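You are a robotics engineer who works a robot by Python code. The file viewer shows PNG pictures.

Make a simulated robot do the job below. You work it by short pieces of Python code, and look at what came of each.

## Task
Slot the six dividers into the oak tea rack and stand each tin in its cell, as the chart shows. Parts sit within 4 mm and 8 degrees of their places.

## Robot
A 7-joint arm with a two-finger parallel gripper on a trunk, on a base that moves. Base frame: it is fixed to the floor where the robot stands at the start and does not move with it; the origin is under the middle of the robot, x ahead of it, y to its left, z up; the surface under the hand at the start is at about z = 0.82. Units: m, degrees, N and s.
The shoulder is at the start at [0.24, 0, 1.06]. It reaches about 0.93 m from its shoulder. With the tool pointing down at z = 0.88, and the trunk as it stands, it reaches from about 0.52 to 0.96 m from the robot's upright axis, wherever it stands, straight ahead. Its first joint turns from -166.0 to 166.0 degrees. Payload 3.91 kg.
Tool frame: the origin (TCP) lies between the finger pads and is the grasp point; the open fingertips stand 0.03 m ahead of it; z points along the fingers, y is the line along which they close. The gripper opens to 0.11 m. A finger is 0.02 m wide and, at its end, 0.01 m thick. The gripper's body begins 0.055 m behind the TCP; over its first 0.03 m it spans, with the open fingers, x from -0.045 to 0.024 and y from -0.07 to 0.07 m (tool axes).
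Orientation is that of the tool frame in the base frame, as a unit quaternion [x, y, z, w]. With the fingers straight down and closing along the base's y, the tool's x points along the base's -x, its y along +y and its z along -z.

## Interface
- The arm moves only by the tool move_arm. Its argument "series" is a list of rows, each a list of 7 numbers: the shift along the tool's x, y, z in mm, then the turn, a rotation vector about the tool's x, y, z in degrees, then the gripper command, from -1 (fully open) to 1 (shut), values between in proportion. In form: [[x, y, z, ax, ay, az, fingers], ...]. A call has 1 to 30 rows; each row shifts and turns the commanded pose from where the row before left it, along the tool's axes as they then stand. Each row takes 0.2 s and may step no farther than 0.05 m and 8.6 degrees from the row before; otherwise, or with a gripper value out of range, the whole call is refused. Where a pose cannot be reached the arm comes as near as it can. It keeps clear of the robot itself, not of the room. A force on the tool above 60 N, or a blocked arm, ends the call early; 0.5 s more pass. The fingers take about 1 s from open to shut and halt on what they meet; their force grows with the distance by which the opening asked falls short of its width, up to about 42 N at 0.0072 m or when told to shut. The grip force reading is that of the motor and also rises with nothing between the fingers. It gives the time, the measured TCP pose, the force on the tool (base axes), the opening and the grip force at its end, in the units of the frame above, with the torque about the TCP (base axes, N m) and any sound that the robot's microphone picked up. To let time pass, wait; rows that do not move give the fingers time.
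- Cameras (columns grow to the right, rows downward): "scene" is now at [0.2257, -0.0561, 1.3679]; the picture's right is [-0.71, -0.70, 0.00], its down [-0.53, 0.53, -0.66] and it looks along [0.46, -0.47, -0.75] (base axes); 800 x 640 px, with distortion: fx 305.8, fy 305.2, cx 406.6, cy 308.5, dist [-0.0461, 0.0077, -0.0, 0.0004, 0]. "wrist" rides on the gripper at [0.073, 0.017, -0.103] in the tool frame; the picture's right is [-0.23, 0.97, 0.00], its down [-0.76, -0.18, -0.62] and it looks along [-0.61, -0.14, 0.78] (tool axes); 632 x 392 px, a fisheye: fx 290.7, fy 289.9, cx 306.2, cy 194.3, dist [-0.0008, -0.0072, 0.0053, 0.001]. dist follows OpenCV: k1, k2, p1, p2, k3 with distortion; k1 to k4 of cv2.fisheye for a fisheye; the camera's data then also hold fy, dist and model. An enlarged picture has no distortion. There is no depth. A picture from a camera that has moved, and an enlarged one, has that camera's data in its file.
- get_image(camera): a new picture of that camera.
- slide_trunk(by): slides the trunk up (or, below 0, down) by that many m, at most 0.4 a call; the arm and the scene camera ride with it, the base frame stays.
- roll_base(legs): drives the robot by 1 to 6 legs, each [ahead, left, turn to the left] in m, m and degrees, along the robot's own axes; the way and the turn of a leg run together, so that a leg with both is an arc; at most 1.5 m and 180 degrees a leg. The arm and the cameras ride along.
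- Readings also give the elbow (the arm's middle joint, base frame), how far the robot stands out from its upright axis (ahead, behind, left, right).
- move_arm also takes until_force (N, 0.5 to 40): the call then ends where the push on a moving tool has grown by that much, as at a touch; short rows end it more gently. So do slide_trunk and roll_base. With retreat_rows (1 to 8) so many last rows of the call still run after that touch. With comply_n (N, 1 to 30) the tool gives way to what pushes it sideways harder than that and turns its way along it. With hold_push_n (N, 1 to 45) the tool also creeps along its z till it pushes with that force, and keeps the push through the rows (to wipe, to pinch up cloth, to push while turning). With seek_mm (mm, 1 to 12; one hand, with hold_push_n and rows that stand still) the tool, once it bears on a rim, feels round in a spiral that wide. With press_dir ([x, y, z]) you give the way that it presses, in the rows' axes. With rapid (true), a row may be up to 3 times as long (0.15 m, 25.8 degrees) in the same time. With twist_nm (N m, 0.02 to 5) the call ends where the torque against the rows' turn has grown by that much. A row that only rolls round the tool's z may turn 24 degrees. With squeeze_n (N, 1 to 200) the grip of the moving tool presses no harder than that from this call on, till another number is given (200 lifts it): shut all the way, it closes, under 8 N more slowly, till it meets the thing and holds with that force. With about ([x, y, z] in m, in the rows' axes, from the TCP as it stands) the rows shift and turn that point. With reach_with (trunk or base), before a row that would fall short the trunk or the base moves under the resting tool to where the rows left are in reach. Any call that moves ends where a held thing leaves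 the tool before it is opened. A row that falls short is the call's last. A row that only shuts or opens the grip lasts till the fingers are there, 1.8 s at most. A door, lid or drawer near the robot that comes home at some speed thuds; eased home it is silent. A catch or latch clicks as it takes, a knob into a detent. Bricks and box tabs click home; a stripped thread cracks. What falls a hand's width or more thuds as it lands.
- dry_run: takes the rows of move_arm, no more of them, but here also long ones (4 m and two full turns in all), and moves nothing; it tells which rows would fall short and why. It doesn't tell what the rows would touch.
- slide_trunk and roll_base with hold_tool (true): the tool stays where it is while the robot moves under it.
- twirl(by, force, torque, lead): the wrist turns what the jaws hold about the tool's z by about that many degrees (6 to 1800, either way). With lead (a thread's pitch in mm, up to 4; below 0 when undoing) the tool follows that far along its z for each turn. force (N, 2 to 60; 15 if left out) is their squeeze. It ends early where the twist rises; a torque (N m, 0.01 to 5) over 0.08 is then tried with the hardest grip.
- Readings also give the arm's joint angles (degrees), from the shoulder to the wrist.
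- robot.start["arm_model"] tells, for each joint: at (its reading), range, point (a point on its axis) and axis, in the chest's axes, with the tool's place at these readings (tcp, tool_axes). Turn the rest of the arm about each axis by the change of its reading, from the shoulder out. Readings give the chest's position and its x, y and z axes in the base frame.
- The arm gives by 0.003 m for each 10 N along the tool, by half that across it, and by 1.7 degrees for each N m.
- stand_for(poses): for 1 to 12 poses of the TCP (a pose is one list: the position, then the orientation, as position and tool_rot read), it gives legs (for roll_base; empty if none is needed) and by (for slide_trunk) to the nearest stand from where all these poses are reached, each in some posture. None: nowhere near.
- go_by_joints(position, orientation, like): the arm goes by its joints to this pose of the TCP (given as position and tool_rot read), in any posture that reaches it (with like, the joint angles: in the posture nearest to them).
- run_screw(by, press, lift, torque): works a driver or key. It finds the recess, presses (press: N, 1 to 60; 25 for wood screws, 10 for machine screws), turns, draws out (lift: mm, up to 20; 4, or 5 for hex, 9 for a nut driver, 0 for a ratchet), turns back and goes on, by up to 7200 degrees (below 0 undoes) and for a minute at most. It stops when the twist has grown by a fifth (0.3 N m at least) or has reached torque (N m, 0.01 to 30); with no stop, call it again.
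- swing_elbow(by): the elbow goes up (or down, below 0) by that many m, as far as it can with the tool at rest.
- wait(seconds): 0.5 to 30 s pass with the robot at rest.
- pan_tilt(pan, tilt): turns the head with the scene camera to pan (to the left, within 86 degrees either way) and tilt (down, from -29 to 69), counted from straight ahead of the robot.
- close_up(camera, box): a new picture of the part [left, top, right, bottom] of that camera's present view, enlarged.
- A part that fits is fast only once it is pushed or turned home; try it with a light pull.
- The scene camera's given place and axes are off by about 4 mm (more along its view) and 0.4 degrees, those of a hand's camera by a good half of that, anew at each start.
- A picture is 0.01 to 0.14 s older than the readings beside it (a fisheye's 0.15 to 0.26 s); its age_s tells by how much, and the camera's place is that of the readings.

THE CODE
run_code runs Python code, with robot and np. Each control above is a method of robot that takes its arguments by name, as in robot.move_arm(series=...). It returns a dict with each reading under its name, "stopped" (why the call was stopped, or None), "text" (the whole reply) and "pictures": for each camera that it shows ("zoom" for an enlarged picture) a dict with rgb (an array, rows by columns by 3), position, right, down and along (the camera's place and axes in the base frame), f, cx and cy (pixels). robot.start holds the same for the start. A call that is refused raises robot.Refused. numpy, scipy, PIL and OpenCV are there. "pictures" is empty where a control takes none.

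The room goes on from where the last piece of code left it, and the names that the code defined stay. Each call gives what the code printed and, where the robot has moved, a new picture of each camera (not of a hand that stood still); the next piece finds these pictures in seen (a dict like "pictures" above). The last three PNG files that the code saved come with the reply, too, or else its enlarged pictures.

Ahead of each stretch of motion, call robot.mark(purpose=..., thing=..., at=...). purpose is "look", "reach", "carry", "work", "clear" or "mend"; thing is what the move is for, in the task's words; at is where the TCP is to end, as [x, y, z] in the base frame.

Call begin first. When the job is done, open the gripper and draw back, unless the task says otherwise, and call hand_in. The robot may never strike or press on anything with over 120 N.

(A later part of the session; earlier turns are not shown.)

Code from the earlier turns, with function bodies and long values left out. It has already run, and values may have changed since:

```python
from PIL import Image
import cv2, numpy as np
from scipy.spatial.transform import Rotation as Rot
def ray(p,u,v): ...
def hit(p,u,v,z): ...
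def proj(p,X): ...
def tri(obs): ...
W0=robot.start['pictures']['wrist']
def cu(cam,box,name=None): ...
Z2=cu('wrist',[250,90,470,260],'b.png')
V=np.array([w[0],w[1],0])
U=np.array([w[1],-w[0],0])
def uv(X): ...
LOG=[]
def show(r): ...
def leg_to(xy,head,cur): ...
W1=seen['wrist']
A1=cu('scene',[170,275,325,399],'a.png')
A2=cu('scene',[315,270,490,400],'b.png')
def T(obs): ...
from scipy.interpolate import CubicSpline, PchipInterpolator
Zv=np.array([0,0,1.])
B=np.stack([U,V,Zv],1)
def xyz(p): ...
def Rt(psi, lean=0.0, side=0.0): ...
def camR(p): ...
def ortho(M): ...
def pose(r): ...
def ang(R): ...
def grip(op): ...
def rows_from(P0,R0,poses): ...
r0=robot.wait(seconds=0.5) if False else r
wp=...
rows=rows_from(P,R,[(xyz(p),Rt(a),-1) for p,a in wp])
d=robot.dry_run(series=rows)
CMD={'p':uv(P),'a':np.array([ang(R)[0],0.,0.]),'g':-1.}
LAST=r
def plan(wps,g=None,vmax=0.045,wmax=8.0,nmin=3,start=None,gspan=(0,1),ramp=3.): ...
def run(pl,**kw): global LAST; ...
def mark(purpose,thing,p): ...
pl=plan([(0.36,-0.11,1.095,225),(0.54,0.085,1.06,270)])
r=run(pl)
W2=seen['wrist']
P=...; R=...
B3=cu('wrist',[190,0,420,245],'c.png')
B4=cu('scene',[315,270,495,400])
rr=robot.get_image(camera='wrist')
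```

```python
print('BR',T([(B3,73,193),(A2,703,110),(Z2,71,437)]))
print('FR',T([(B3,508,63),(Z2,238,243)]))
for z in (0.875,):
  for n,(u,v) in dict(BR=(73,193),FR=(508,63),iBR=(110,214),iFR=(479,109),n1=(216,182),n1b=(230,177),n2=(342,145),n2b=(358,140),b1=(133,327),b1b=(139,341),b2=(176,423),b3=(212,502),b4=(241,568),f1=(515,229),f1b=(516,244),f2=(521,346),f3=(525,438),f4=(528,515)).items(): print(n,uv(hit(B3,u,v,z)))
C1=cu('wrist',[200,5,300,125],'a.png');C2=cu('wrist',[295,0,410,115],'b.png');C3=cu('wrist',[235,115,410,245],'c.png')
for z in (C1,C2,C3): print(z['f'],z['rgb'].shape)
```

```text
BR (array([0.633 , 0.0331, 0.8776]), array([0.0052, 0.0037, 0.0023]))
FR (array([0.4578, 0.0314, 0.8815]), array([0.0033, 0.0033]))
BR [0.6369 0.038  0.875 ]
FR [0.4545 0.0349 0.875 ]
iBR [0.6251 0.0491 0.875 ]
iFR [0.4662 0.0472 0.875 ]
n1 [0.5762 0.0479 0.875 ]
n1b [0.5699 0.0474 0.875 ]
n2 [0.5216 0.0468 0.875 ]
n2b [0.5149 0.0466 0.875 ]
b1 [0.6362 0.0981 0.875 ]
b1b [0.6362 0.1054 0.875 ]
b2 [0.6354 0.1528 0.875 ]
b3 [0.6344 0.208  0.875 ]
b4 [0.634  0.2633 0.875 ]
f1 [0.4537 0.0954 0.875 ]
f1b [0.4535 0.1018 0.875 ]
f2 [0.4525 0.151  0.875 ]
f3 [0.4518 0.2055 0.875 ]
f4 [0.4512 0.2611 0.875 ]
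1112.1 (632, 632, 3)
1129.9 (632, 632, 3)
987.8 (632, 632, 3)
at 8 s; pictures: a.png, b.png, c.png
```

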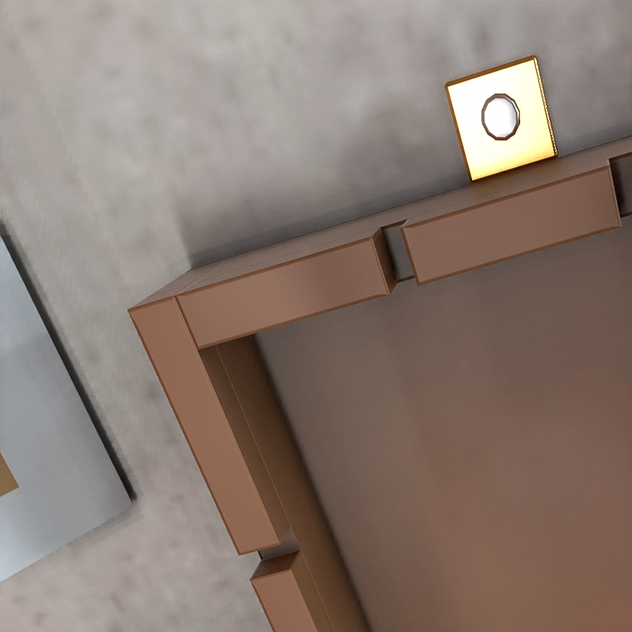

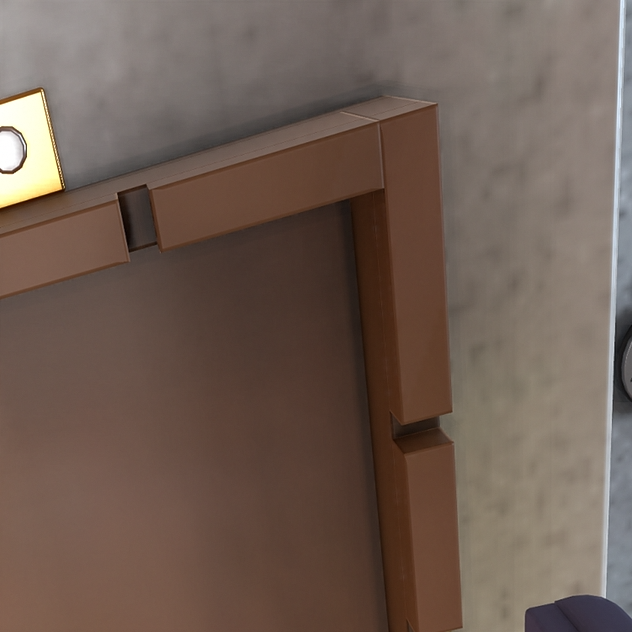

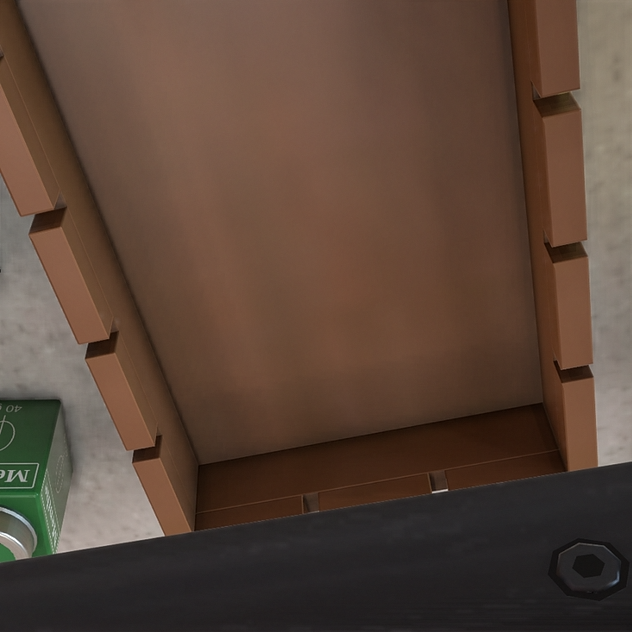

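```python
from scipy.optimize import least_squares
from scipy.ndimage import map_coordinates, gaussian_filter
def rv(w): return Rot.from_rotvec(np.radians(w)).as_matrix()
def camT(p): return B.T@np.array(p['position']), B.T@ortho(camR(p))
PAR={}
def cam_of(sh,par):
    """true camera pose in table frame"""
    o,R=SH[sh]['nom']; m=par['m_'+SH[sh]['cam']]; n=par['n_'+sh]
    o=o+R@m[:3]/1000+n[:3]/1000; R=rv(n[3:])@R@rv(m[3:]); return o,R
def pj(pic,o,R,X):
    c=(X-o)@R; return np.stack([c[:,0]/c[:,2]*pic['f']+pic['cx'],c[:,1]/c[:,2]*pic['f']+pic['cy']],1),c[:,2]
SH={}
def add_shot(name,cam,pics,reading=None):
    SH[name]=dict(cam=cam,nom=camT(pics[0]),pics=list(pics),r=reading); PAR.setdefault('n_'+name,np.zeros(6))
PAR.update(m_wrist=np.zeros(6),m_scene=np.zeros(6))
PAR['rack']=np.array([544.5,181.,875.,0.9])     # mm, mm, top z, yaw deg
PAR['rd']=np.array([55.,6.8,12.,3.,14.,45.,53.])  # pitch, notch w, wall, inner short-fall, notch depth, inner depth, height
def rack_geom(par):
    p,w,t,c,dn,df,H=par['rd']/1000
    a=1.5*p-c; b=2.5*p-c; A=a+t; Bb=b+t
    E=[];Bx=[]
    ys=[-Bb]+[y+s*w/2 for y in np.array([-1.5,-.5,.5,1.5])*p for s in(-1,1)]+[Bb]
    xs=[-A]+[x+s*w/2 for x in np.array([-.5,.5])*p for s in(-1,1)]+[A]
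    for s in(-1,1):
        for i in range(0,10,2):
            y0,y1=ys[i],ys[i+1]
            E.append(((s*A,y0,0),(s*A,y1,0))); E.append(((s*a,max(y0,-b),0),(s*a,min(y1,b),0)))
            Bx.append(((min(s*a,s*A),y0,-dn),(max(s*a,s*A),y1,0)))
        for y in ys[1:-1]:
            E.append(((s*a,y,0),(s*A,y,0)))
        for i in range(1,9,2):
            E.append(((s*a,ys[i],-dn),(s*a,ys[i+1],-dn)));E.append(((s*A,ys[i],-dn),(s*A,ys[i+1],-dn)))
        for i in range(0,6,2):
            x0,x1=xs[i],xs[i+1]
            E.append(((x0,s*Bb,0),(x1,s*Bb,0))); E.append(((max(x0,-a),s*b,0),(min(x1,a),s*b,0)))
            Bx.append(((x0,min(s*b,s*Bb),-dn),(x1,max(s*b,s*Bb),0)))
        for x in xs[1:-1]: E.append(((x,s*b,0),(x,s*Bb,0)))
        for i in range(1,5,2):
            E.append(((xs[i],s*b,-dn),(xs[i+1],s*b,-dn)));E.append(((xs[i],s*Bb,-dn),(xs[i+1],s*Bb,-dn)))
        E.append(((s*a,-b,-df),(s*a,b,-df)));E.append(((-a,s*b,-df),(a,s*b,-df)))
        E.append(((s*A,-Bb,-H),(s*A,Bb,-H)));E.append(((-A,s*Bb,-H),(A,s*Bb,-H)))
        for q in(-1,1): E.append(((s*A,q*Bb,0),(s*A,q*Bb,-H)))
        Bx.append(((min(s*a,s*A),-Bb,-H),(max(s*a,s*A),Bb,-dn)));Bx.append(((-A,min(s*b,s*Bb),-H),(A,max(s*b,s*Bb),-dn)))
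    Bx.append(((-A,-Bb,-H),(A,Bb,-df)))
    return np.array(E),np.array(Bx)
def rack_pose(par):
    k=par['rack']; return k[:3]/1000,rv([0,0,k[3]])
OBJ={'rack':(rack_geom,rack_pose)}
def blocked(o,X,boxes,c,R,eps=2e-4):
    oo=(o-c)@R; XX=(X-c)@R; D=XX-oo; D[np.abs(D)<1e-9]=1e-9
    out=np.zeros(len(X),bool)
    for lo,hi in boxes:
        t0=(lo+eps-oo)/D;t1=(hi-eps-oo)/D
        tn=np.minimum(t0,t1).max(1);tf=np.maximum(t0,t1).min(1)
        out|=(tn<tf)&(tn<1)&(tf>0)
    return out
def samples(sh,pic,name,par,step=8,occl=()):
    o,R=cam_of(sh,par); E,Bx=OBJ[name][0](par); c,Ro=OBJ[name][1](par)
    Ew=E@Ro.T+c; a,za=pj(pic,o,R,Ew[:,0]); b,zb=pj(pic,o,R,Ew[:,1])
    I=[];Ts=[]
    for i in range(len(E)):
        if za[i]<0.01 or zb[i]<0.01: continue
        L=np.linalg.norm(b[i]-a[i]); 
        if L<7: continue
        n=int(min(max(1,(L-6)//step),200)); m=min(0.5,5/L)
        I+= [i]*n; Ts+=list(np.linspace(m,1-m,n) if n>1 else [0.5])
    I=np.array(I,int);Ts=np.array(Ts)
    if len(I)==0: return I,np.zeros((0,2)),np.zeros((0,2))
    X=Ew[I,0]*(1-Ts[:,None])+Ew[I,1]*Ts[:,None]
    q,_=pj(pic,o,R,X); h,w=pic['rgb'].shape[:2]
    ok=(q[:,0]>6)&(q[:,0]<w-7)&(q[:,1]>6)&(q[:,1]<h-7)&~blocked(o,X,Bx,c,Ro)
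    for nm in occl:
        if nm!=name: ok&=~blocked(o,X,OBJ[nm][0](par)[1],*OBJ[nm][1](par))
    if SH[sh]['cam']=='wrist':
        cc=(X-o)@R; x=cc[:,0]/cc[:,2];y=cc[:,1]/cc[:,2]
        ok&=(y<0.140-0.195*x)
    if 'mask' in pic: ok&=~pic['mask'][np.clip(q[:,1].astype(int),0,h-1),np.clip(q[:,0].astype(int),0,w-1)]
    d=(b-a)[I]; d/=np.linalg.norm(d,axis=1)[:,None]
    return I[ok],q[ok],d[ok]
def find_edges(pic,q,d,rng,thr=2.0):
    if 'sm' not in pic: pic['sm']=gaussian_filter(pic['rgb'].astype(np.float32),(0.7,0.7,0))
    n=np.stack([-d[:,1],d[:,0]],1); s=np.arange(-rng-1,rng+1.01,0.5); tt=np.arange(-2,2.1,1)
    Pp=q[:,None,None,:]+n[:,None,None,:]*s[None,:,None,None]+d[:,None,None,:]*tt[None,None,:,None]
    v=np.stack([map_coordinates(pic['sm'][...,c],[Pp[...,1],Pp[...,0]],order=1,mode='nearest').mean(2) for c in range(3)],-1)
    g=np.linalg.norm(v[:,2:]-v[:,:-2],axis=-1); s=s[1:-1]
    k=np.argmax(g*np.exp(-0.5*(s/(rng*0.8))**2),1); ok=(k>0)&(k<len(s)-1); k=np.clip(k,1,len(s)-2); i=np.arange(len(q))
    g0,g1,g2=g[i,k-1],g[i,k],g[i,k+1]; den=g0-2*g1+g2
    off=np.where(den<-1e-6,0.5*(g0-g2)/np.minimum(den,-1e-6),0).clip(-1,1)*0.5
    return q+n*(s[k]+off)[:,None], ok&(g1>thr)
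def measure(items,par,rng):
    M=[]
    for sh,name,occl in items:
        for pic in SH[sh]['pics']:
            I,q,d=samples(sh,pic,name,par,occl=occl)
            if len(I)==0: continue
            e,ok=find_edges(pic,q,d,rng)
            if ok.any(): M.append((sh,pic,name,I[ok],e[ok]))
    return M
def resid(M,par):
    G={};C={};out=[]
    for sh,pic,name,I,e in M:
        if name not in G:
            c,Ro=OBJ[name][1](par); G[name]=OBJ[name][0](par)[0]@Ro.T+c
        if sh not in C: C[sh]=cam_of(sh,par)
        a,_=pj(pic,*C[sh],G[name][I,0]);b,_=pj(pic,*C[sh],G[name][I,1]); d=b-a; d/=np.linalg.norm(d,axis=1)[:,None]
        out.append((e-a)[:,0]*d[:,1]-(e-a)[:,1]*d[:,0])
    return out
NS=np.array([.7,.7,.7,.08,.08,.08])
def prior(k,par):
    if k.startswith('n_'): return par[k]/NS
    if k=='m_wrist': return par[k]/np.array([2,2,3,.22,.22,.22])
    if k=='m_scene': return par[k]/np.array([3.5,3.5,6,.4,.4,.4])
    if k in PRI: return (par[k]-PRI[k][0])/PRI[k][1]
    return np.zeros(0)
PRI={}
def solve(M,free,par=None,extra=None,sig=1.5):
    par=PAR if par is None else par
    x0=np.concatenate([par[k] for k in free]); ix=np.cumsum([0]+[len(par[k]) for k in free])
    def un(x):
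        p=dict(par); p.update({k:x[ix[i]:ix[i+1]] for i,k in enumerate(free)}); return p
    def f(x):
        p=un(x); r=np.concatenate(resid(M,p)) if M else np.zeros(0)
        r=np.sign(r)*np.sqrt(np.log1p((r/0.8)**2))*0.8/sig
        return np.concatenate([r]+[prior(k,p) for k in free]+([extra(p)] if extra else []))
    s=least_squares(f,x0,x_scale='jac',max_nfev=25,diff_step=None)
    par.update({k:v.copy() for k,v in un(s.x).items() if k in free})
    try: sd=np.sqrt(np.diag(np.linalg.pinv(s.jac.T@s.jac)))
    except Exception: sd=np.zeros(len(x0))
    return {k:sd[ix[i]:ix[i+1]] for i,k in enumerate(free)}
def overlay(sh,pic,names,fn=None,par=None,scale=1,occl=None):
    par=PAR if par is None else par
    im=cv2.resize(pic['rgb'],None,fx=scale,fy=scale,interpolation=cv2.INTER_CUBIC).copy()
    for nm,col in zip(names,[(0,255,0),(0,255,255),(255,0,255),(255,255,0)]*8):
        I,q,d=samples(sh,pic,nm,par,step=5,occl=names if occl is None else occl)
        for x,y in q: cv2.circle(im,(int(((x+.5)*scale-.5)*16),int(((y+.5)*scale-.5)*16)),12,col,-1,cv2.LINE_AA,4)
    if fn: Image.fromarray(im).save(fn)
    return im
def setmask(pic,polys):
    m=np.zeros(pic['rgb'].shape[:2],np.uint8)
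    for p in polys: cv2.fillPoly(m,[np.array(p,np.int32)],1)
    pic['mask']=m>0
setmask(Z2,[[(422,145),(632,145),(632,440),(535,440),(422,250)]])
setmask(A2,[[(460,640),(570,445),(640,450),(665,405),(700,405),(800,215),(800,640)]])
add_shot('w0','wrist',[Z2]);add_shot('w2','wrist',[B3,C1,C2,C3]);add_shot('s1','scene',[A2]);add_shot('s2','scene',[B4])
PTS=[('w0',Z2,'BR',(71,437)),('w0',Z2,'FR',(238,243)),('w2',B3,'BR',(73,193)),('w2',B3,'FR',(508,63)),('s1',A2,'BR',(703,110)),('s1',A2,'BL',(95,123)),('s1',A2,'FL',(40,458)),('w2',B3,'f4',(528,515)),('w2',B3,'b4',(241,568)),('w0',Z2,'f3',(463,391)),('s1',A2,'FLb',(66,521)),('w0',Z2,'FRb',(241,187))]
def rack_pt(par,n):
    p,w,t,c,dn,df,H=par['rd']/1000; A=1.5*p-c+t;Bb=2.5*p-c+t
    X=dict(BR=(A,-Bb,0),FR=(-A,-Bb,0),BL=(A,Bb,0),FL=(-A,Bb,0),f4=(-A,1.5*p-w/2,0),b4=(A,1.5*p-w/2,0),f3=(-A,.5*p-w/2,0),FLb=(-A,Bb,-H),FRb=(-A,-Bb,-H))[n]
    c,R=rack_pose(par); return c+R@np.array(X)
def ex(p): return np.concatenate([(pj(pic,*cam_of(sh,p),rack_pt(p,n)[None])[0][0]-np.array(q))/1.5 for sh,pic,n,q in PTS if n!='f3'])
PRI['rd']=(PAR['rd'].copy(),np.array([1,1,1,1,3,5,5.]))
free=['rack','rd','m_wrist','m_scene','n_w0','n_w2','n_s1']
solve([],free,extra=ex); print(ex(PAR)*1.5)
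for k in free: print(k,PAR[k])
overlay('w2',B3,['rack'],'a.png');overlay('s2',B4,['rack'],'b.png');overlay('w0',Z2,['rack'],'c.png');
```

```text
[-1.4398  3.8855  7.1479 -6.1632  0.23   -1.2513 -0.8803  0.3163 -0.9168 -0.0436  0.2828 -0.6323 -0.3972 -0.9656 -0.8442  0.0478  1.4017 -0.4596  0.9387
  1.5619 -5.5166  4.3926]
rack [541.9889 178.6202 879.07     0.9168]
rd [55.1846  6.8445 11.2066  3.7935 14.     45.     55.5247]
m_wrist [ 1.6967 -1.8642 -4.0273 -0.3042 -0.0702 -0.1632]
m_scene [-0.6089 -1.0189  5.2904  0.0858 -0.2333 -0.3131]
n_w0 [-0.2139  0.3779  0.538   0.0393 -0.0693  0.0223]
n_w2 [ 0.1359 -0.4007 -0.509  -0.0409 -0.0034 -0.0111]
n_s1 [ 0.0779  0.0228 -0.029  -0.001  -0.0034  0.0156]
at 8 s; pictures: a.png, b.png, c.png
```

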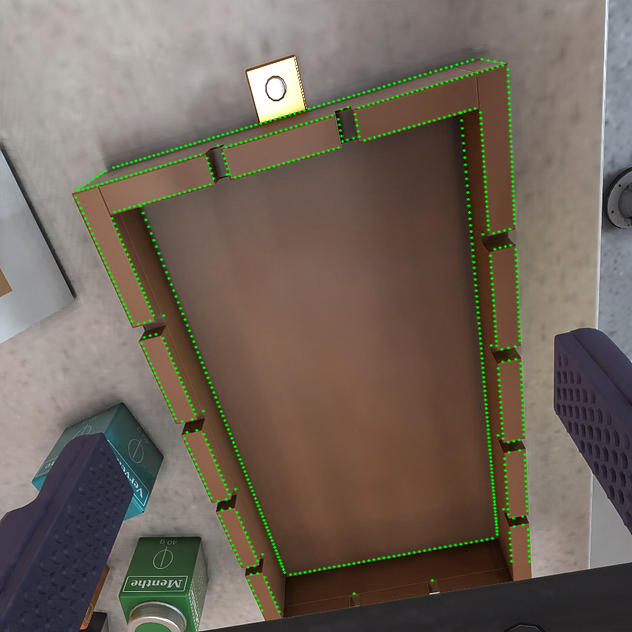

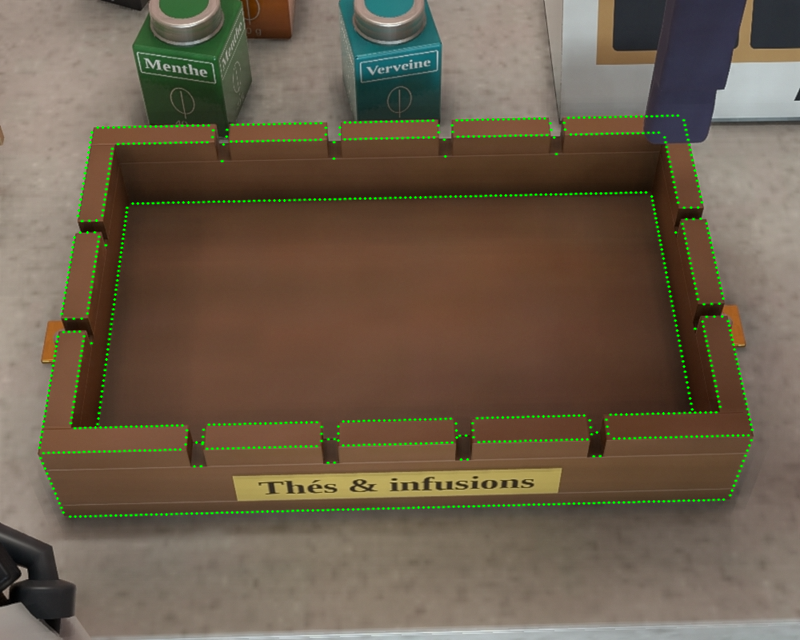

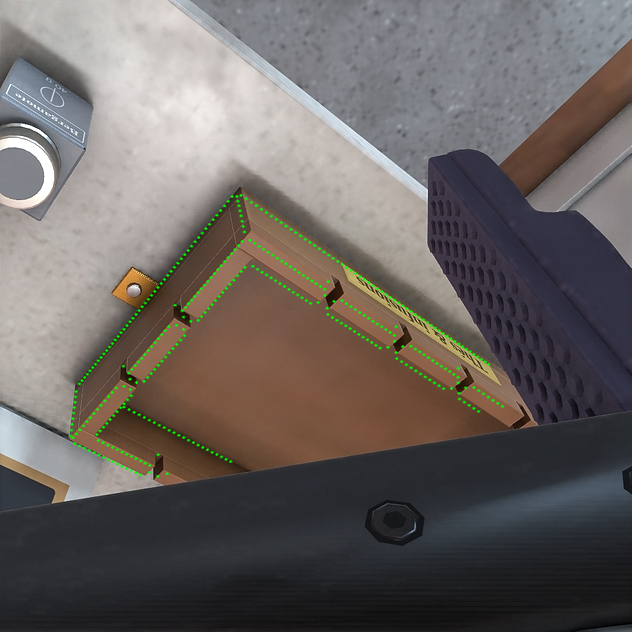

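```python
PTS[1]=('w0',Z2,'FR',(246,232))
solve([],free,extra=ex); print(ex(PAR)*1.5)
setmask(B4,[[(640,0),(760,0),(720,150),(640,150)]])
free=['rack','rd','m_wrist','m_scene','n_w0','n_w2','n_s1','n_s2']
items=[(s,'rack',()) for s in('w0','w2','s1','s2')]
for rng in (5,4,3):
    M=measure(items,PAR,rng); sd=solve(M,free)
for k in free: print(k,PAR[k],sd[k])
print([ (m[0],len(x),round(float(np.median(np.abs(x))),2)) for m,x in zip(M,resid(M,PAR))])
overlay('w2',C2,['rack'],'a.png',scale=1.5);overlay('s2',B4,['rack'],'b.png',scale=1.5);overlay('w0',Z2,['rack'],'c.png',scale=1.5);
```

```text
[-0.3764  1.8835  2.7619 -1.1482  0.0521 -1.0674 -0.2655  0.381  -0.6553 -0.356   0.7835 -0.3487 -0.428   0.5769 -0.4288 -0.4478  0.7952 -0.2072  0.1407
  0.0701 -2.2083  0.806 ]
rack [543.102  183.1072 870.638    0.7506] [1.9381 1.5759 3.1007 0.1878]
rd [55.9627  7.1888 11.8567  2.876  13.5206 46.3916 54.4689] [0.3871 0.1096 0.0887 0.0917 0.2389 0.3527 0.4106]
m_wrist [ 1.2339 -0.0502 -1.4841  0.1527 -0.089  -0.0204] [1.7626 1.6497 2.1948 0.072  0.1262 0.1524]
m_scene [-2.7621  3.0288 -1.8243  0.1102 -0.4086 -0.1683] [1.6267 1.7522 2.7339 0.0741 0.1386 0.1534]
n_w0 [ 0.2565  0.3075  0.1824  0.0329 -0.0857  0.1638] [0.6629 0.6588 0.6096 0.0727 0.0702 0.0678]
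n_w2 [-0.1483 -0.4195 -0.123  -0.1038  0.0365 -0.1688] [0.6672 0.657  0.6087 0.0675 0.0699 0.0678]
n_s1 [ 0.1721  0.0462  0.0926 -0.0078  0.0136  0.0239] [0.5391 0.5949 0.5442 0.0624 0.0618 0.0599]
n_s2 [-0.2787  0.0664 -0.1514  0.0159 -0.0182 -0.0082] [0.5393 0.5947 0.5439 0.0624 0.0618 0.0599]
[('w0', 213, 0.55), ('w2', 500, 0.4), ('w2', 296, 0.62), ('w2', 324, 0.31), ('w2', 384, 0.3), ('s1', 592, 0.31), ('s2', 643, 0.37)]
at 8 s; pictures: a.png, b.png, c.png
```

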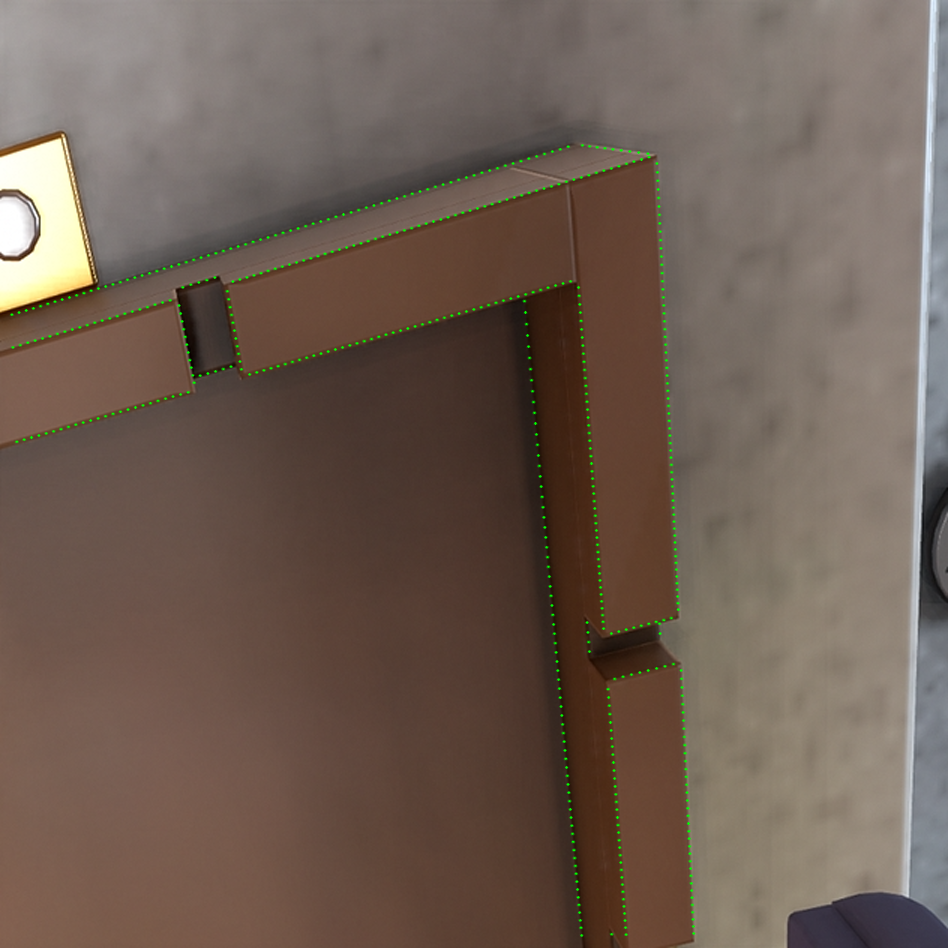

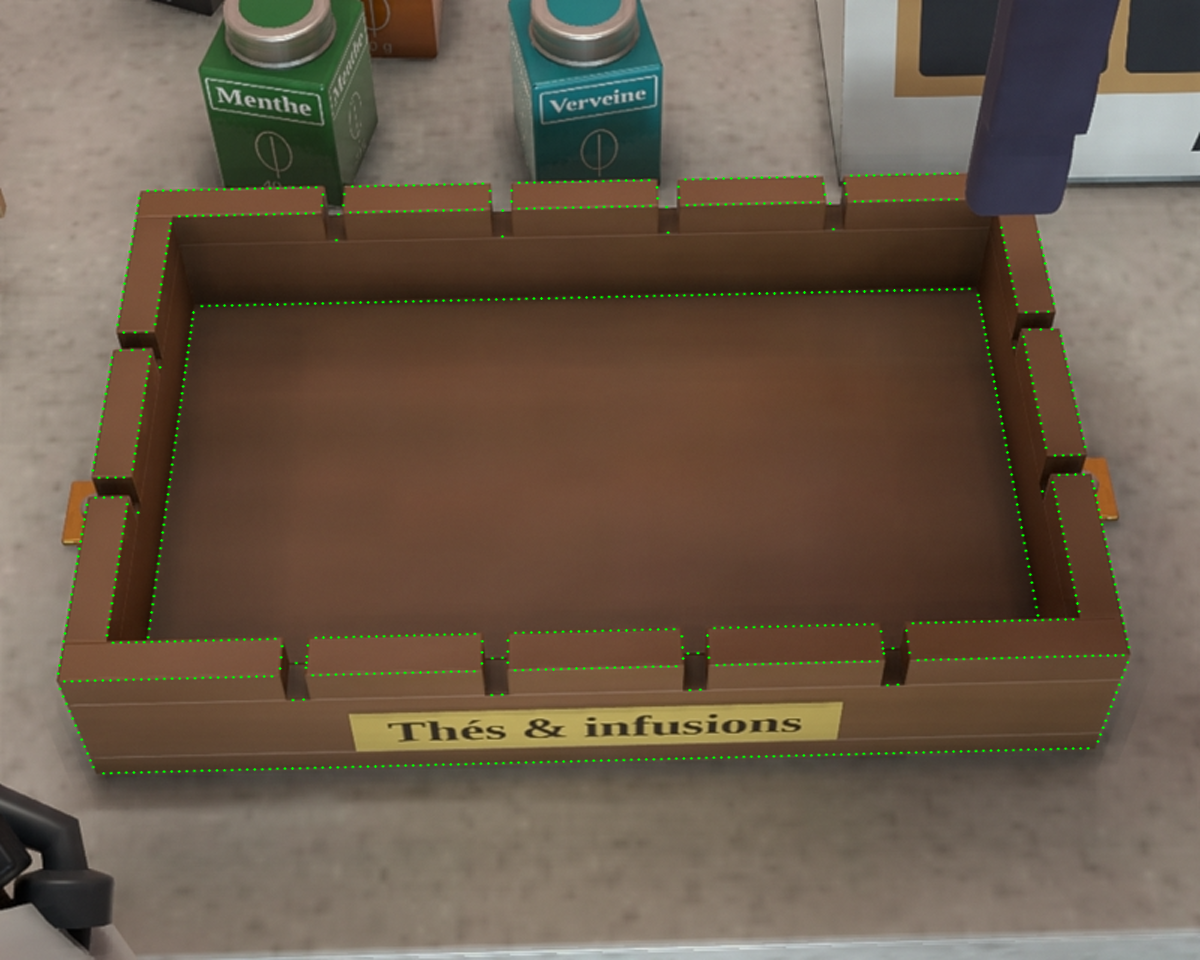

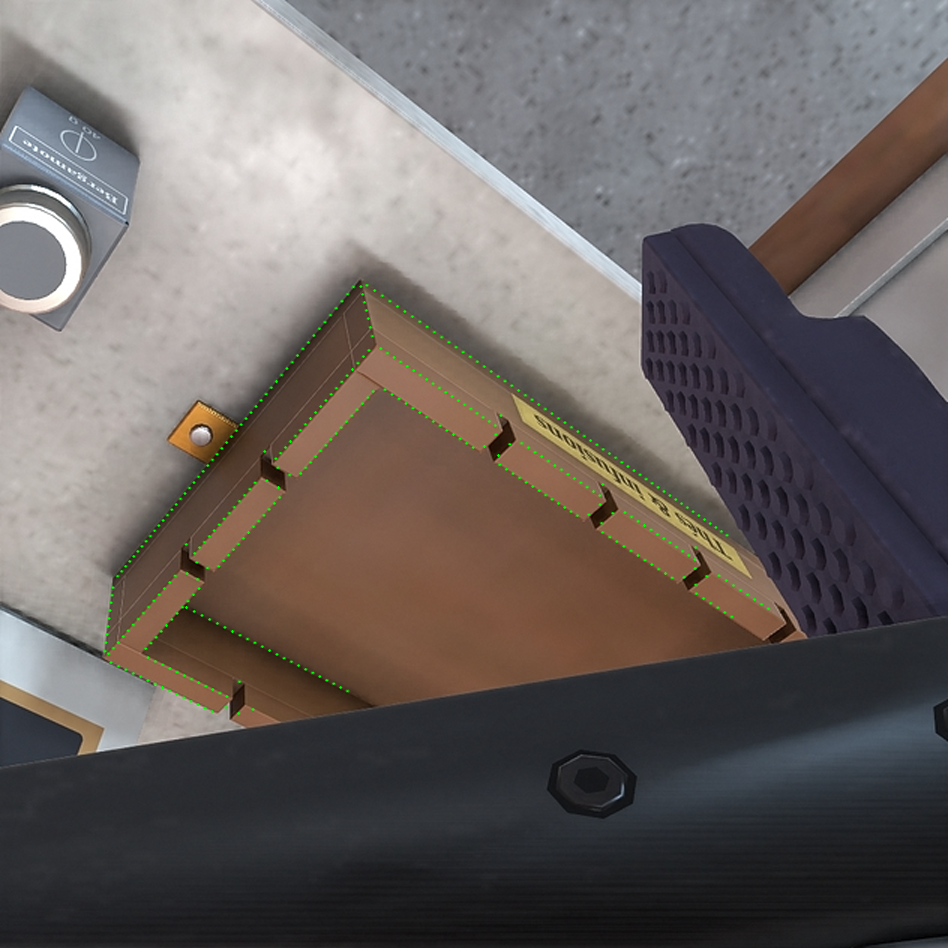

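```python
PAR['dd']=np.array([6.,45.,13.5,3.6,9.,7.2,23.])  # thickness,height,ear height, body short-fall from n/2*pitch, ear overhang beyond n/2*pitch, slot w, slot depth
def div_geom(n,up):
    def g(par):
        p=par['rd'][0]/1000; t,h,eh,c,e,w,sd=par['dd']/1000
        Lb=n/2*p-c; Le=n/2*p+e; ys=(np.arange(1,n)-n/2)*p
        top=[(-Le,0)]
        if up:
            for y in ys: top+=[(y-w/2,0),(y-w/2,-sd),(y+w/2,-sd),(y+w/2,0)]
        top+=[(Le,0),(Le,-eh),(Lb,-eh),(Lb,-h)]
        if not up:
            for y in ys[::-1]: top+=[(y+w/2,-h),(y+w/2,-h+sd),(y-w/2,-h+sd),(y-w/2,-h)]
        top+=[(-Lb,-h),(-Lb,-eh),(-Le,-eh)]
        E=[]
        for i,(y,z) in enumerate(top):
            y2,z2=top[(i+1)%len(top)]
            for s in(-1,1): E.append(((s*t/2,y,z),(s*t/2,y2,z2)))
            E.append(((-t/2,y,z),(t/2,y,z)))
        Bx=[((-t/2,-Le,-eh),(t/2,-Lb+.001,0)),((-t/2,Lb-.001,-eh),(t/2,Le,0))]
        yy=[-Lb]+[y+s*w/2 for y in ys for s in(-1,1)]+[Lb]
        for i in range(0,len(yy),2): Bx.append(((-t/2,yy[i],-h),(t/2,yy[i+1],0)))
        Bx.append(((-t/2,-Lb,-h),(t/2,Lb,-sd)) if up else ((-t/2,-Lb,-h+sd),(t/2,Lb,0)))
        return np.array(E),np.array(Bx)
    return g
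def pose6(name):
    def f(par):
        k=par[name]; return k[:3]/1000,rv([0,0,k[3]])@rv([k[4],0,0])@rv([0,k[5],0])
    return f
def add_div(name,long,k,pri=None):
    OBJ[name]=(div_geom(5 if long else 3,long),pose6(name)); PAR[name]=np.array(k,float)
    PRI[name]=(PAR[name].copy(),np.array(pri if pri is not None else [20,20,20,3,.05,.05]))
def hitc(sh,pic,u,v,z,par=None):
    o,R=cam_of(sh,par or PAR); d=R@np.array([(u-pic['cx'])/pic['f'],(v-pic['cy'])/pic['f'],1]); return o+d*(z-o[2])/d[2]
ends=[((21,452),(519,439)),((66,371),(545,358)),((107,294),(568,283)),((145,225),(588,215)),((51,163),(736,147)),((88,102),(747,88))]
for i,(a,b) in enumerate(ends):
    a=hitc('s1',A1,*a,.864);b=hitc('s1',A1,*b,.864); c=(a+b)/2; yaw=np.degrees(np.arctan2(-(a-b)[0],(a-b)[1]))
    print(i+1,c,np.linalg.norm(a-b),yaw); add_div('d%d'%(i+1),i>=4,[*(c*1000),yaw,0,0])
SH['s1']['pics']=[A2,A1]
DN=['d%d'%i for i in range(1,7)]
overlay('s1',A1,DN,'a.png',scale=1.5);
```

```text
1 [0.4599 0.5304 0.864 ] 0.1866585589950142 0.8931128003492421
2 [0.4961 0.5303 0.864 ] 0.18678559784291313 1.0205846440239987
3 [0.5328 0.5309 0.864 ] 0.18718456611728748 0.8448302463687606
4 [0.5686 0.5314 0.864 ] 0.18667439236212102 0.7983298950245329
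5 [0.605  0.5317 0.864 ] 0.29912207559881443 0.9054633867919026
6 [0.6411 0.5329 0.864 ] 0.2981002438855103 0.785464353657768
at 8 s; pictures: a.png
```

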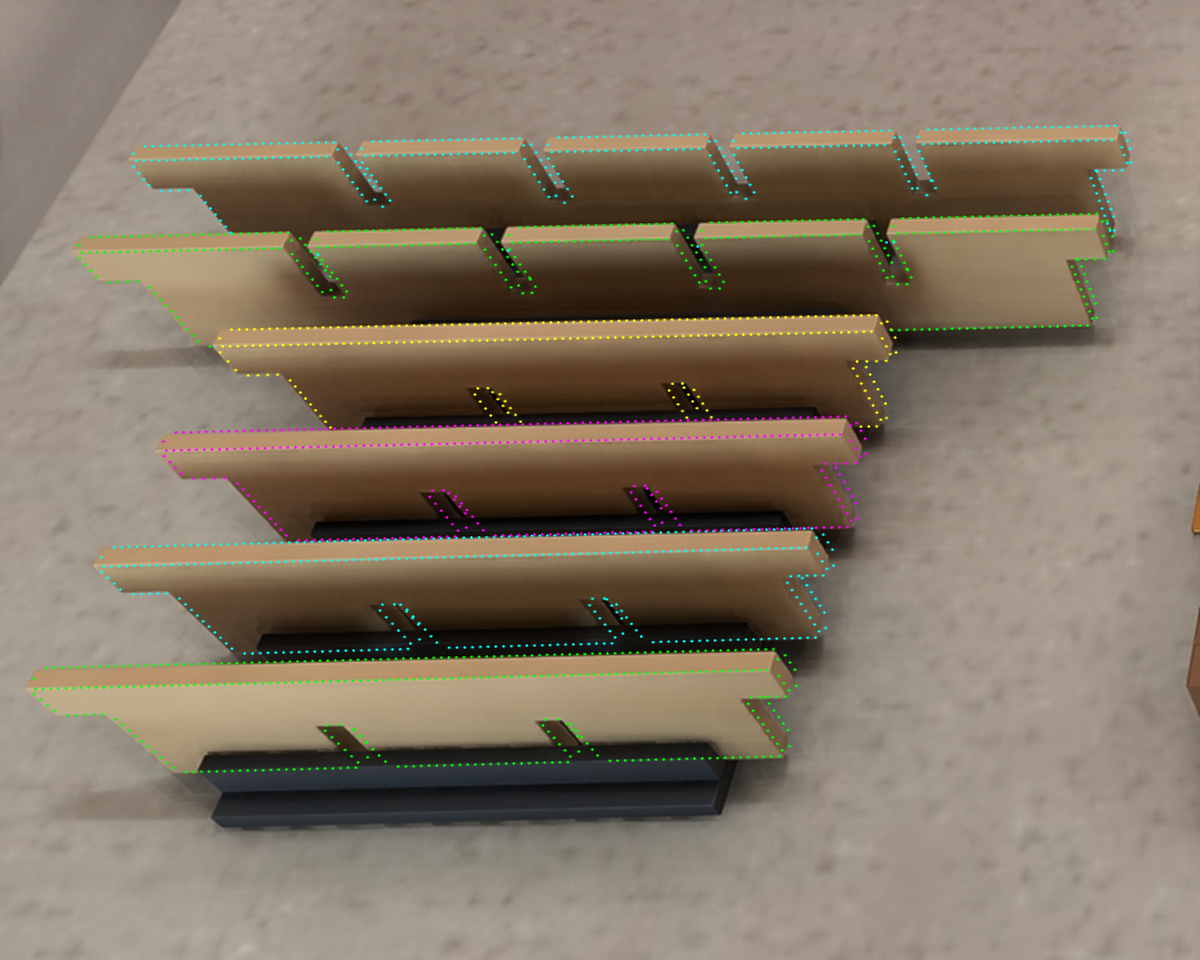

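```python
mark('reach','long divider',(0.641,0.533,0.870))
pl=plan([(0.615,0.42,0.985,270.8),(0.641,0.533,0.915,270.8)],g=grip(0.022))
r=run(pl)
def wshot(name,boxes,r=None,save=True):
    pics=[cu('wrist',b,('abc'[i]+'.png') if (save and i<3) else None) for i,b in enumerate(boxes)]
    add_shot(name,'wrist',pics,r or LAST); return pics
pics=wshot('w3',[[190,10,420,240],[240,100,370,235],[90,10,520,250]])
```

```text
rows 13 stopped None t 10.5 
 at [0.643  0.5299 0.9156] [270.7357  -0.0827  -0.2137] err mm [ 1.9599 -3.0561  0.6   ] 
 F [ 0.0423 -0.7058 -0.1   ] T [ 0.    0.   -0.02] open 0.0219 0.0 
 q [-77.2, 96.0, 88.1, 78.9, 84.6, 93.2, 86.2] elbow [0.2834 0.5162 1.0983] chest z 1.0595
  | joints allow a turn about the tool's z of: [80.0, -260.0]
at 11 s; pictures: scene, wrist, a.png, b.png, c.png
```

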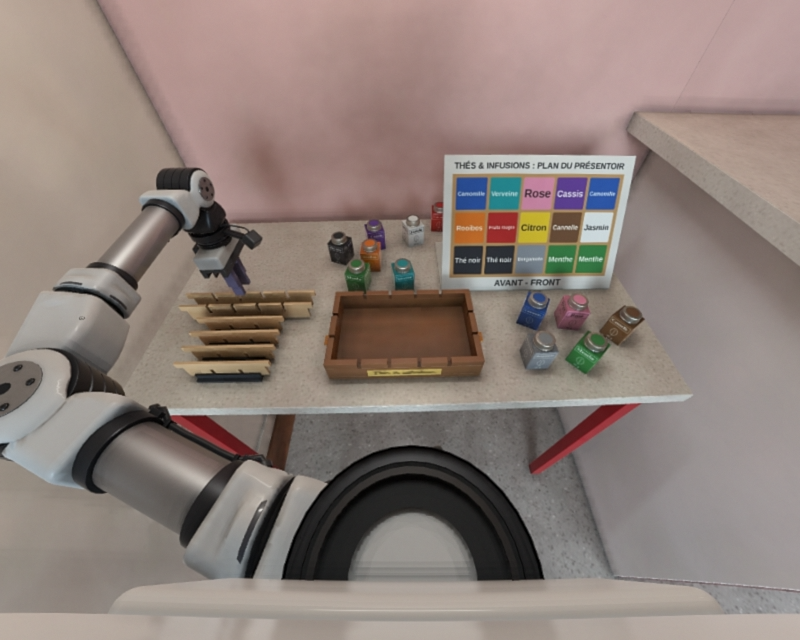

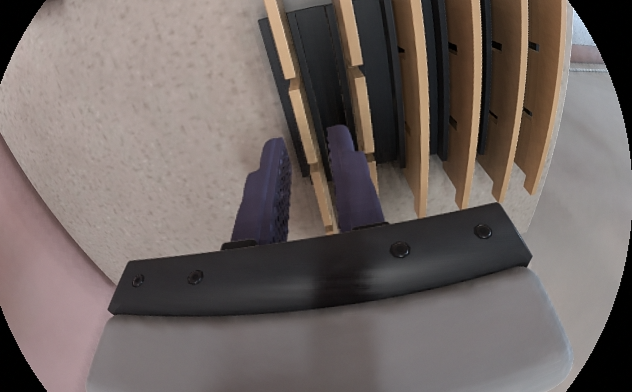

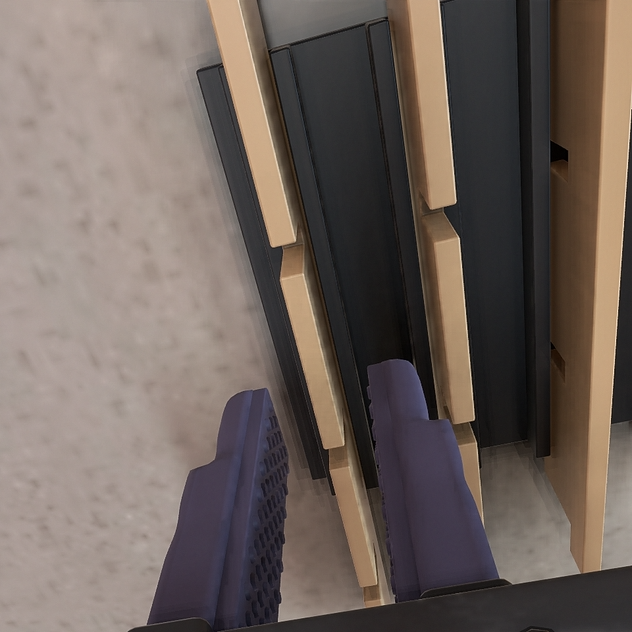

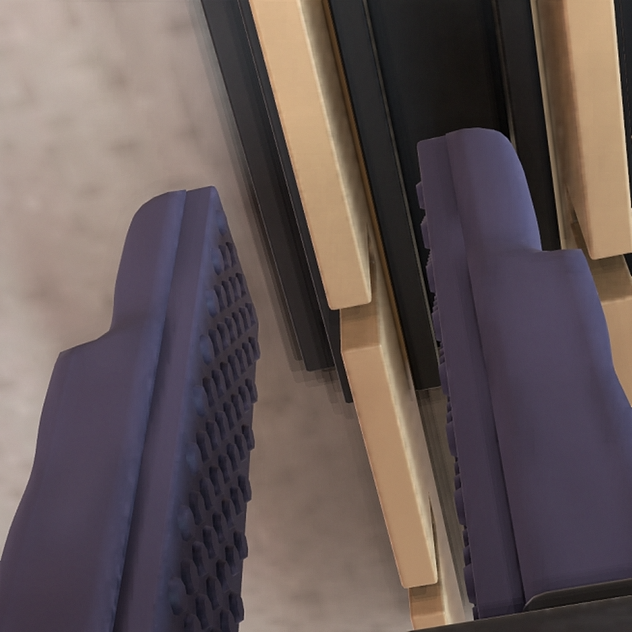

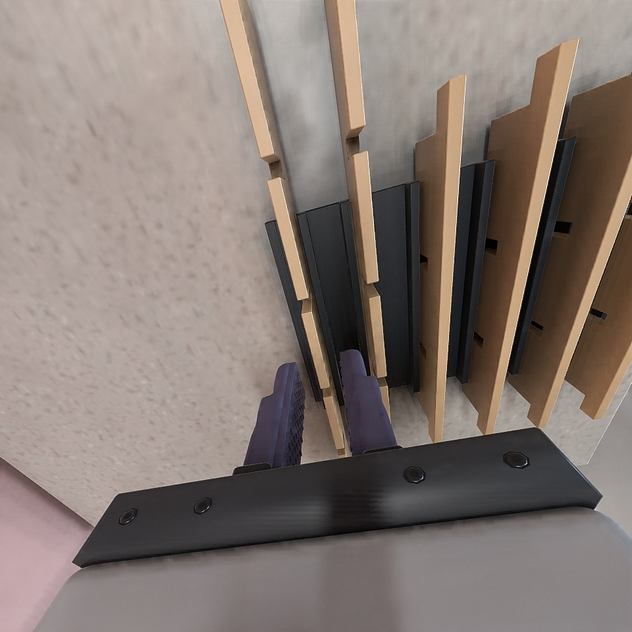

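```python
S3=seen['scene']
A6=cu('scene',[170,215,335,399]); A7=cu('scene',[315,270,495,400]); add_shot('s3','scene',[A6,A7])
setmask(A6,[[(0,0),(520,0),(420,270),(200,290),(0,290)]])
def purple_mask(pic,dil=7):
    im=cv2.GaussianBlur(pic['rgb'],(0,0),1.5).astype(float); r_,g_,b_=im[...,0],im[...,1],im[...,2]
    m=((b_>g_*1.18+3)&(b_>r_*1.08)).astype(np.uint8)
    m=cv2.morphologyEx(m,cv2.MORPH_OPEN,np.ones((5,5),np.uint8)); m=cv2.morphologyEx(m,cv2.MORPH_CLOSE,np.ones((15,15),np.uint8))
    pic['mask']=cv2.dilate(m,np.ones((dil*2+1,)*2,np.uint8))>0
for p in SH['w3']['pics']: purple_mask(p)
# nominal mount from all readings so far
MO=[];MR=[]
for sh,rr in (('w0',robot.start),('w2',LOG[0]),('w3',LOG[1])):
    P,R=pose(rr); p=SH[sh]['pics'][0]; MO.append(R.T@(p['position']-P)); MR.append(R.T@camR(p))
P,R=pose(r0);MO.append(R.T@(W1['position']-P)); MR.append(R.T@camR(W1))
print(np.array(MO)); mo=np.mean(MO,0); mR=ortho(np.mean(MR,0)); print(mo,mR.T)
p=SH['w3']['pics'][1]
for n,(u,v) in dict(Lnear=(214,186),Lfar=(258,322),Rnear=(418,141)).items():
    d=mR@np.array([(u-p['cx'])/p['f'],(v-p['cy'])/p['f'],1]); print(n,(mo+d*(0.03-mo[2])/d[2])*1000)
overlay('w3',SH['w3']['pics'][0],DN,'a.png',scale=1.5);
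```

```text
[[ 0.0724  0.0176 -0.1047]
 [ 0.0729  0.0173 -0.1025]
 [ 0.0726  0.0178 -0.1033]
 [ 0.0727  0.0181 -0.1024]]
[ 0.0726  0.0177 -0.1033] [[-0.228   0.9737  0.0004]
 [-0.7618 -0.1781 -0.6229]
 [-0.6064 -0.1423  0.7823]]
Lnear [ 8.7089 -9.8421 30.    ]
Lfar [-10.1314  -9.7066  30.    ]
Rnear [ 8.8489 13.6727 30.    ]
at 11 s; pictures: a.png
```

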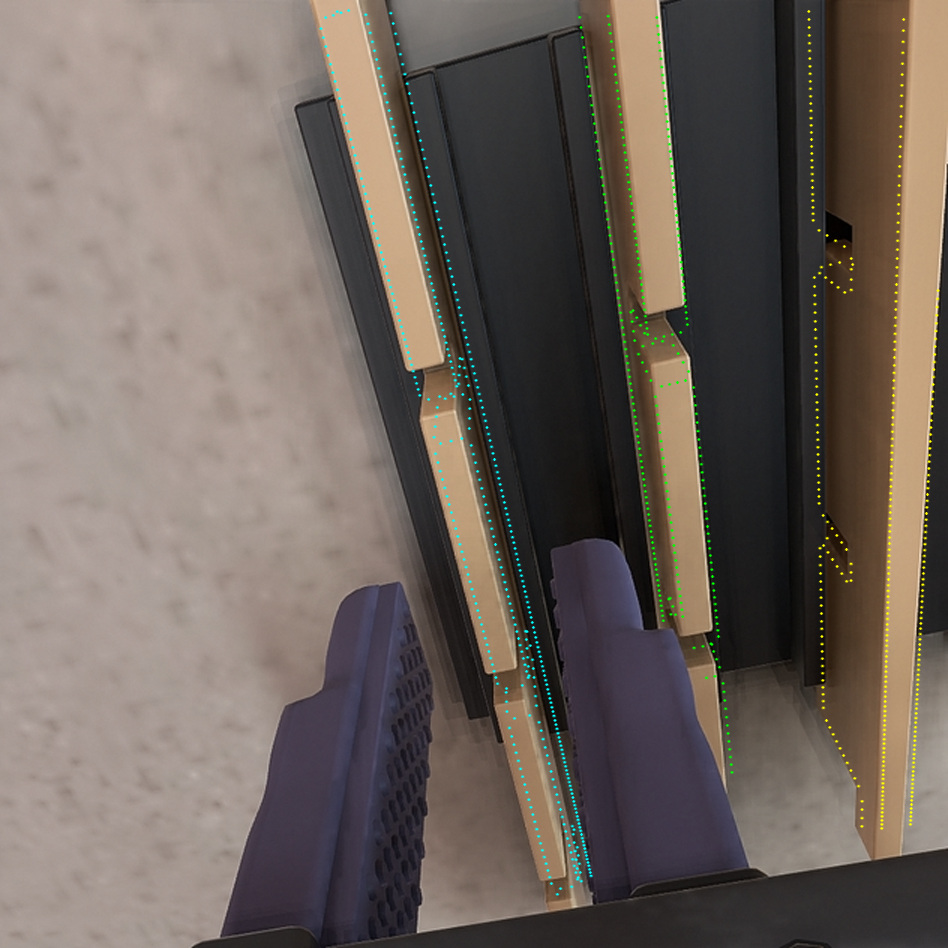

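```python
def tool_of(sh,par=None):
    """true tool pose (table frame) from the fitted camera pose"""
    par=par or PAR; o,R=SH[sh]['nom']; n=par['n_'+sh]
    o=o+n[:3]/1000; R=rv(n[3:])@R; Rt_=R@mR.T; return o-Rt_@mo,Rt_
def cam_in_tool(par):
    m=par['m_wrist']; return mo+mR@m[:3]/1000, mR@rv(m[3:])
def tool_hit(pic,u,v,z,par):
    o,R=cam_in_tool(par); d=R@np.array([(u-pic['cx'])/pic['f'],(v-pic['cy'])/pic['f'],1]); return (o+d*(z-o[2])/d[2])*1000
pf=SH['w3']['pics'][1]
def ex_fing(p):
    a=tool_hit(pf,214,186,.03,p);b=tool_hit(pf,258,322,.03,p);c=tool_hit(pf,418,141,.03,p)
    return np.array([(a[1]+c[1])/2/0.3,(a[0]+b[0])/2/1.5])
p0=SH['w3']['pics'][0]
DP=[('d6',(3,-31.6),(409,370)),('d6',(-3,-31.6),(445,364)),('d6',(3,24.4),(486,674)),('d6',(-3,24.4),(517,669)),('d6',(3,80.4),(540,880)),('d6',(-3,80.4),(565,877)),
    ('d5',(3,-31.6),(647,313)),('d5',(-3,-31.6),(684,306)),('d5',(-3,24.4),(711,631))]
def ex2(p):
    out=[ex_fing(p)]
    for n,(x,y),q in DP:
        c,R=OBJ[n][1](p); out.append((pj(p0,*cam_of('w3',p),(c+R@np.array([x,y,0])/1000)[None])[0][0]-(np.array(q)+.5)/1.5+.5)/1.)
    out.append(np.diff([p[n][2] for n in DN])/0.1)
    return np.concatenate(out)
PRI['dd']=(PAR['dd'].copy(),np.array([.3,2,1,1,1,.5,2]))
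items=[(s,'rack',()) for s in('w0','w2','s1','s2','s3')]+[(s,n,DN) for s in('s1','s3') for n in DN]
free=['rack','rd','dd','m_wrist','m_scene','n_w0','n_w2','n_s1','n_s2','n_s3','n_w3']+DN
import time;t0=time.time()
M=measure(items,PAR,4); sd=solve(M,free,extra=ex2)
print(time.time()-t0)
for k in free: print(k,PAR[k],sd[k])
overlay('w3',SH['w3']['pics'][0],DN,'a.png',scale=1.5);overlay('w3',SH['w3']['pics'][2],DN,'b.png',scale=1.5);overlay('s3',A6,DN,'c.png',scale=1.5);
```

```text
20.54324436187744
rack [546.4144 181.5349 871.1206   0.4565] [0.6943 1.1976 2.0764 0.106 ]
rd [55.7663  7.1594 11.8525  2.8504 13.4561 45.9265 54.1611] [0.0977 0.0934 0.0382 0.0816 0.1888 0.1494 0.1631]
dd [ 5.9142 44.4598 13.0879  3.7153  8.4579  7.0824 22.4667] [0.0543 0.1586 0.1977 0.1441 0.1688 0.1317 0.2442]
m_wrist [-1.5862  0.443  -0.8532  0.0767 -0.1048  0.1209] [0.4138 1.0573 2.0619 0.07   0.0953 0.1014]
m_scene [-3.1964  0.4021  1.8861  0.1194 -0.2253  0.0572] [1.2296 1.2692 1.9058 0.0606 0.0851 0.094 ]
n_w0 [ 0.5272  0.7787  0.1601  0.0819 -0.0571  0.1268] [0.6296 0.6049 0.591  0.0701 0.069  0.065 ]
n_w2 [-0.3747 -1.6711 -0.4095 -0.1519  0.0198 -0.3398] [0.5817 0.533  0.5303 0.0652 0.0691 0.0596]
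n_s1 [ 0.1155 -0.0751  0.0524  0.0152  0.0056  0.0016] [0.4586 0.4933 0.4628 0.0509 0.0526 0.0487]
n_s2 [-0.2904  0.0582 -0.172   0.0121 -0.0243 -0.0089] [0.476  0.5519 0.4778 0.0554 0.0547 0.0515]
n_s3 [ 0.1815  0.1447  0.0896 -0.019   0.0138  0.0113] [0.4574 0.4945 0.4589 0.051  0.0525 0.0486]
n_w3 [-0.1836  0.787   0.2622  0.0442 -0.0026  0.2051] [0.6454 0.649  0.5656 0.0761 0.079  0.0699]
d1 [464.1937 528.0438 866.5247   0.4766   0.009   -0.0157] [0.7571 1.2391 2.0687 0.1236 0.0485 0.0486]
d2 [499.9776 527.7842 866.5297   0.4355  -0.0053  -0.0145] [0.7546 1.2573 2.0664 0.124  0.0486 0.0493]
d3 [536.0575 527.9994 866.539    0.461   -0.0062   0.0172] [0.7551 1.2765 2.0643 0.1262 0.0486 0.0488]
d4 [572.2757 528.3984 866.5431   0.4346  -0.0076  -0.0029] [0.7588 1.2981 2.0621 0.1325 0.0486 0.0498]
d5 [608.4167 528.704  866.5505   0.3871  -0.0155   0.0046] [0.7603 1.3135 2.0599 0.1241 0.0452 0.0492]
d6 [644.6123 528.9825 866.4779   0.3682  -0.043    0.0015] [0.7702 1.345  2.0608 0.1262 0.0455 0.0498]
at 11 s; pictures: a.png, b.png, c.png
```

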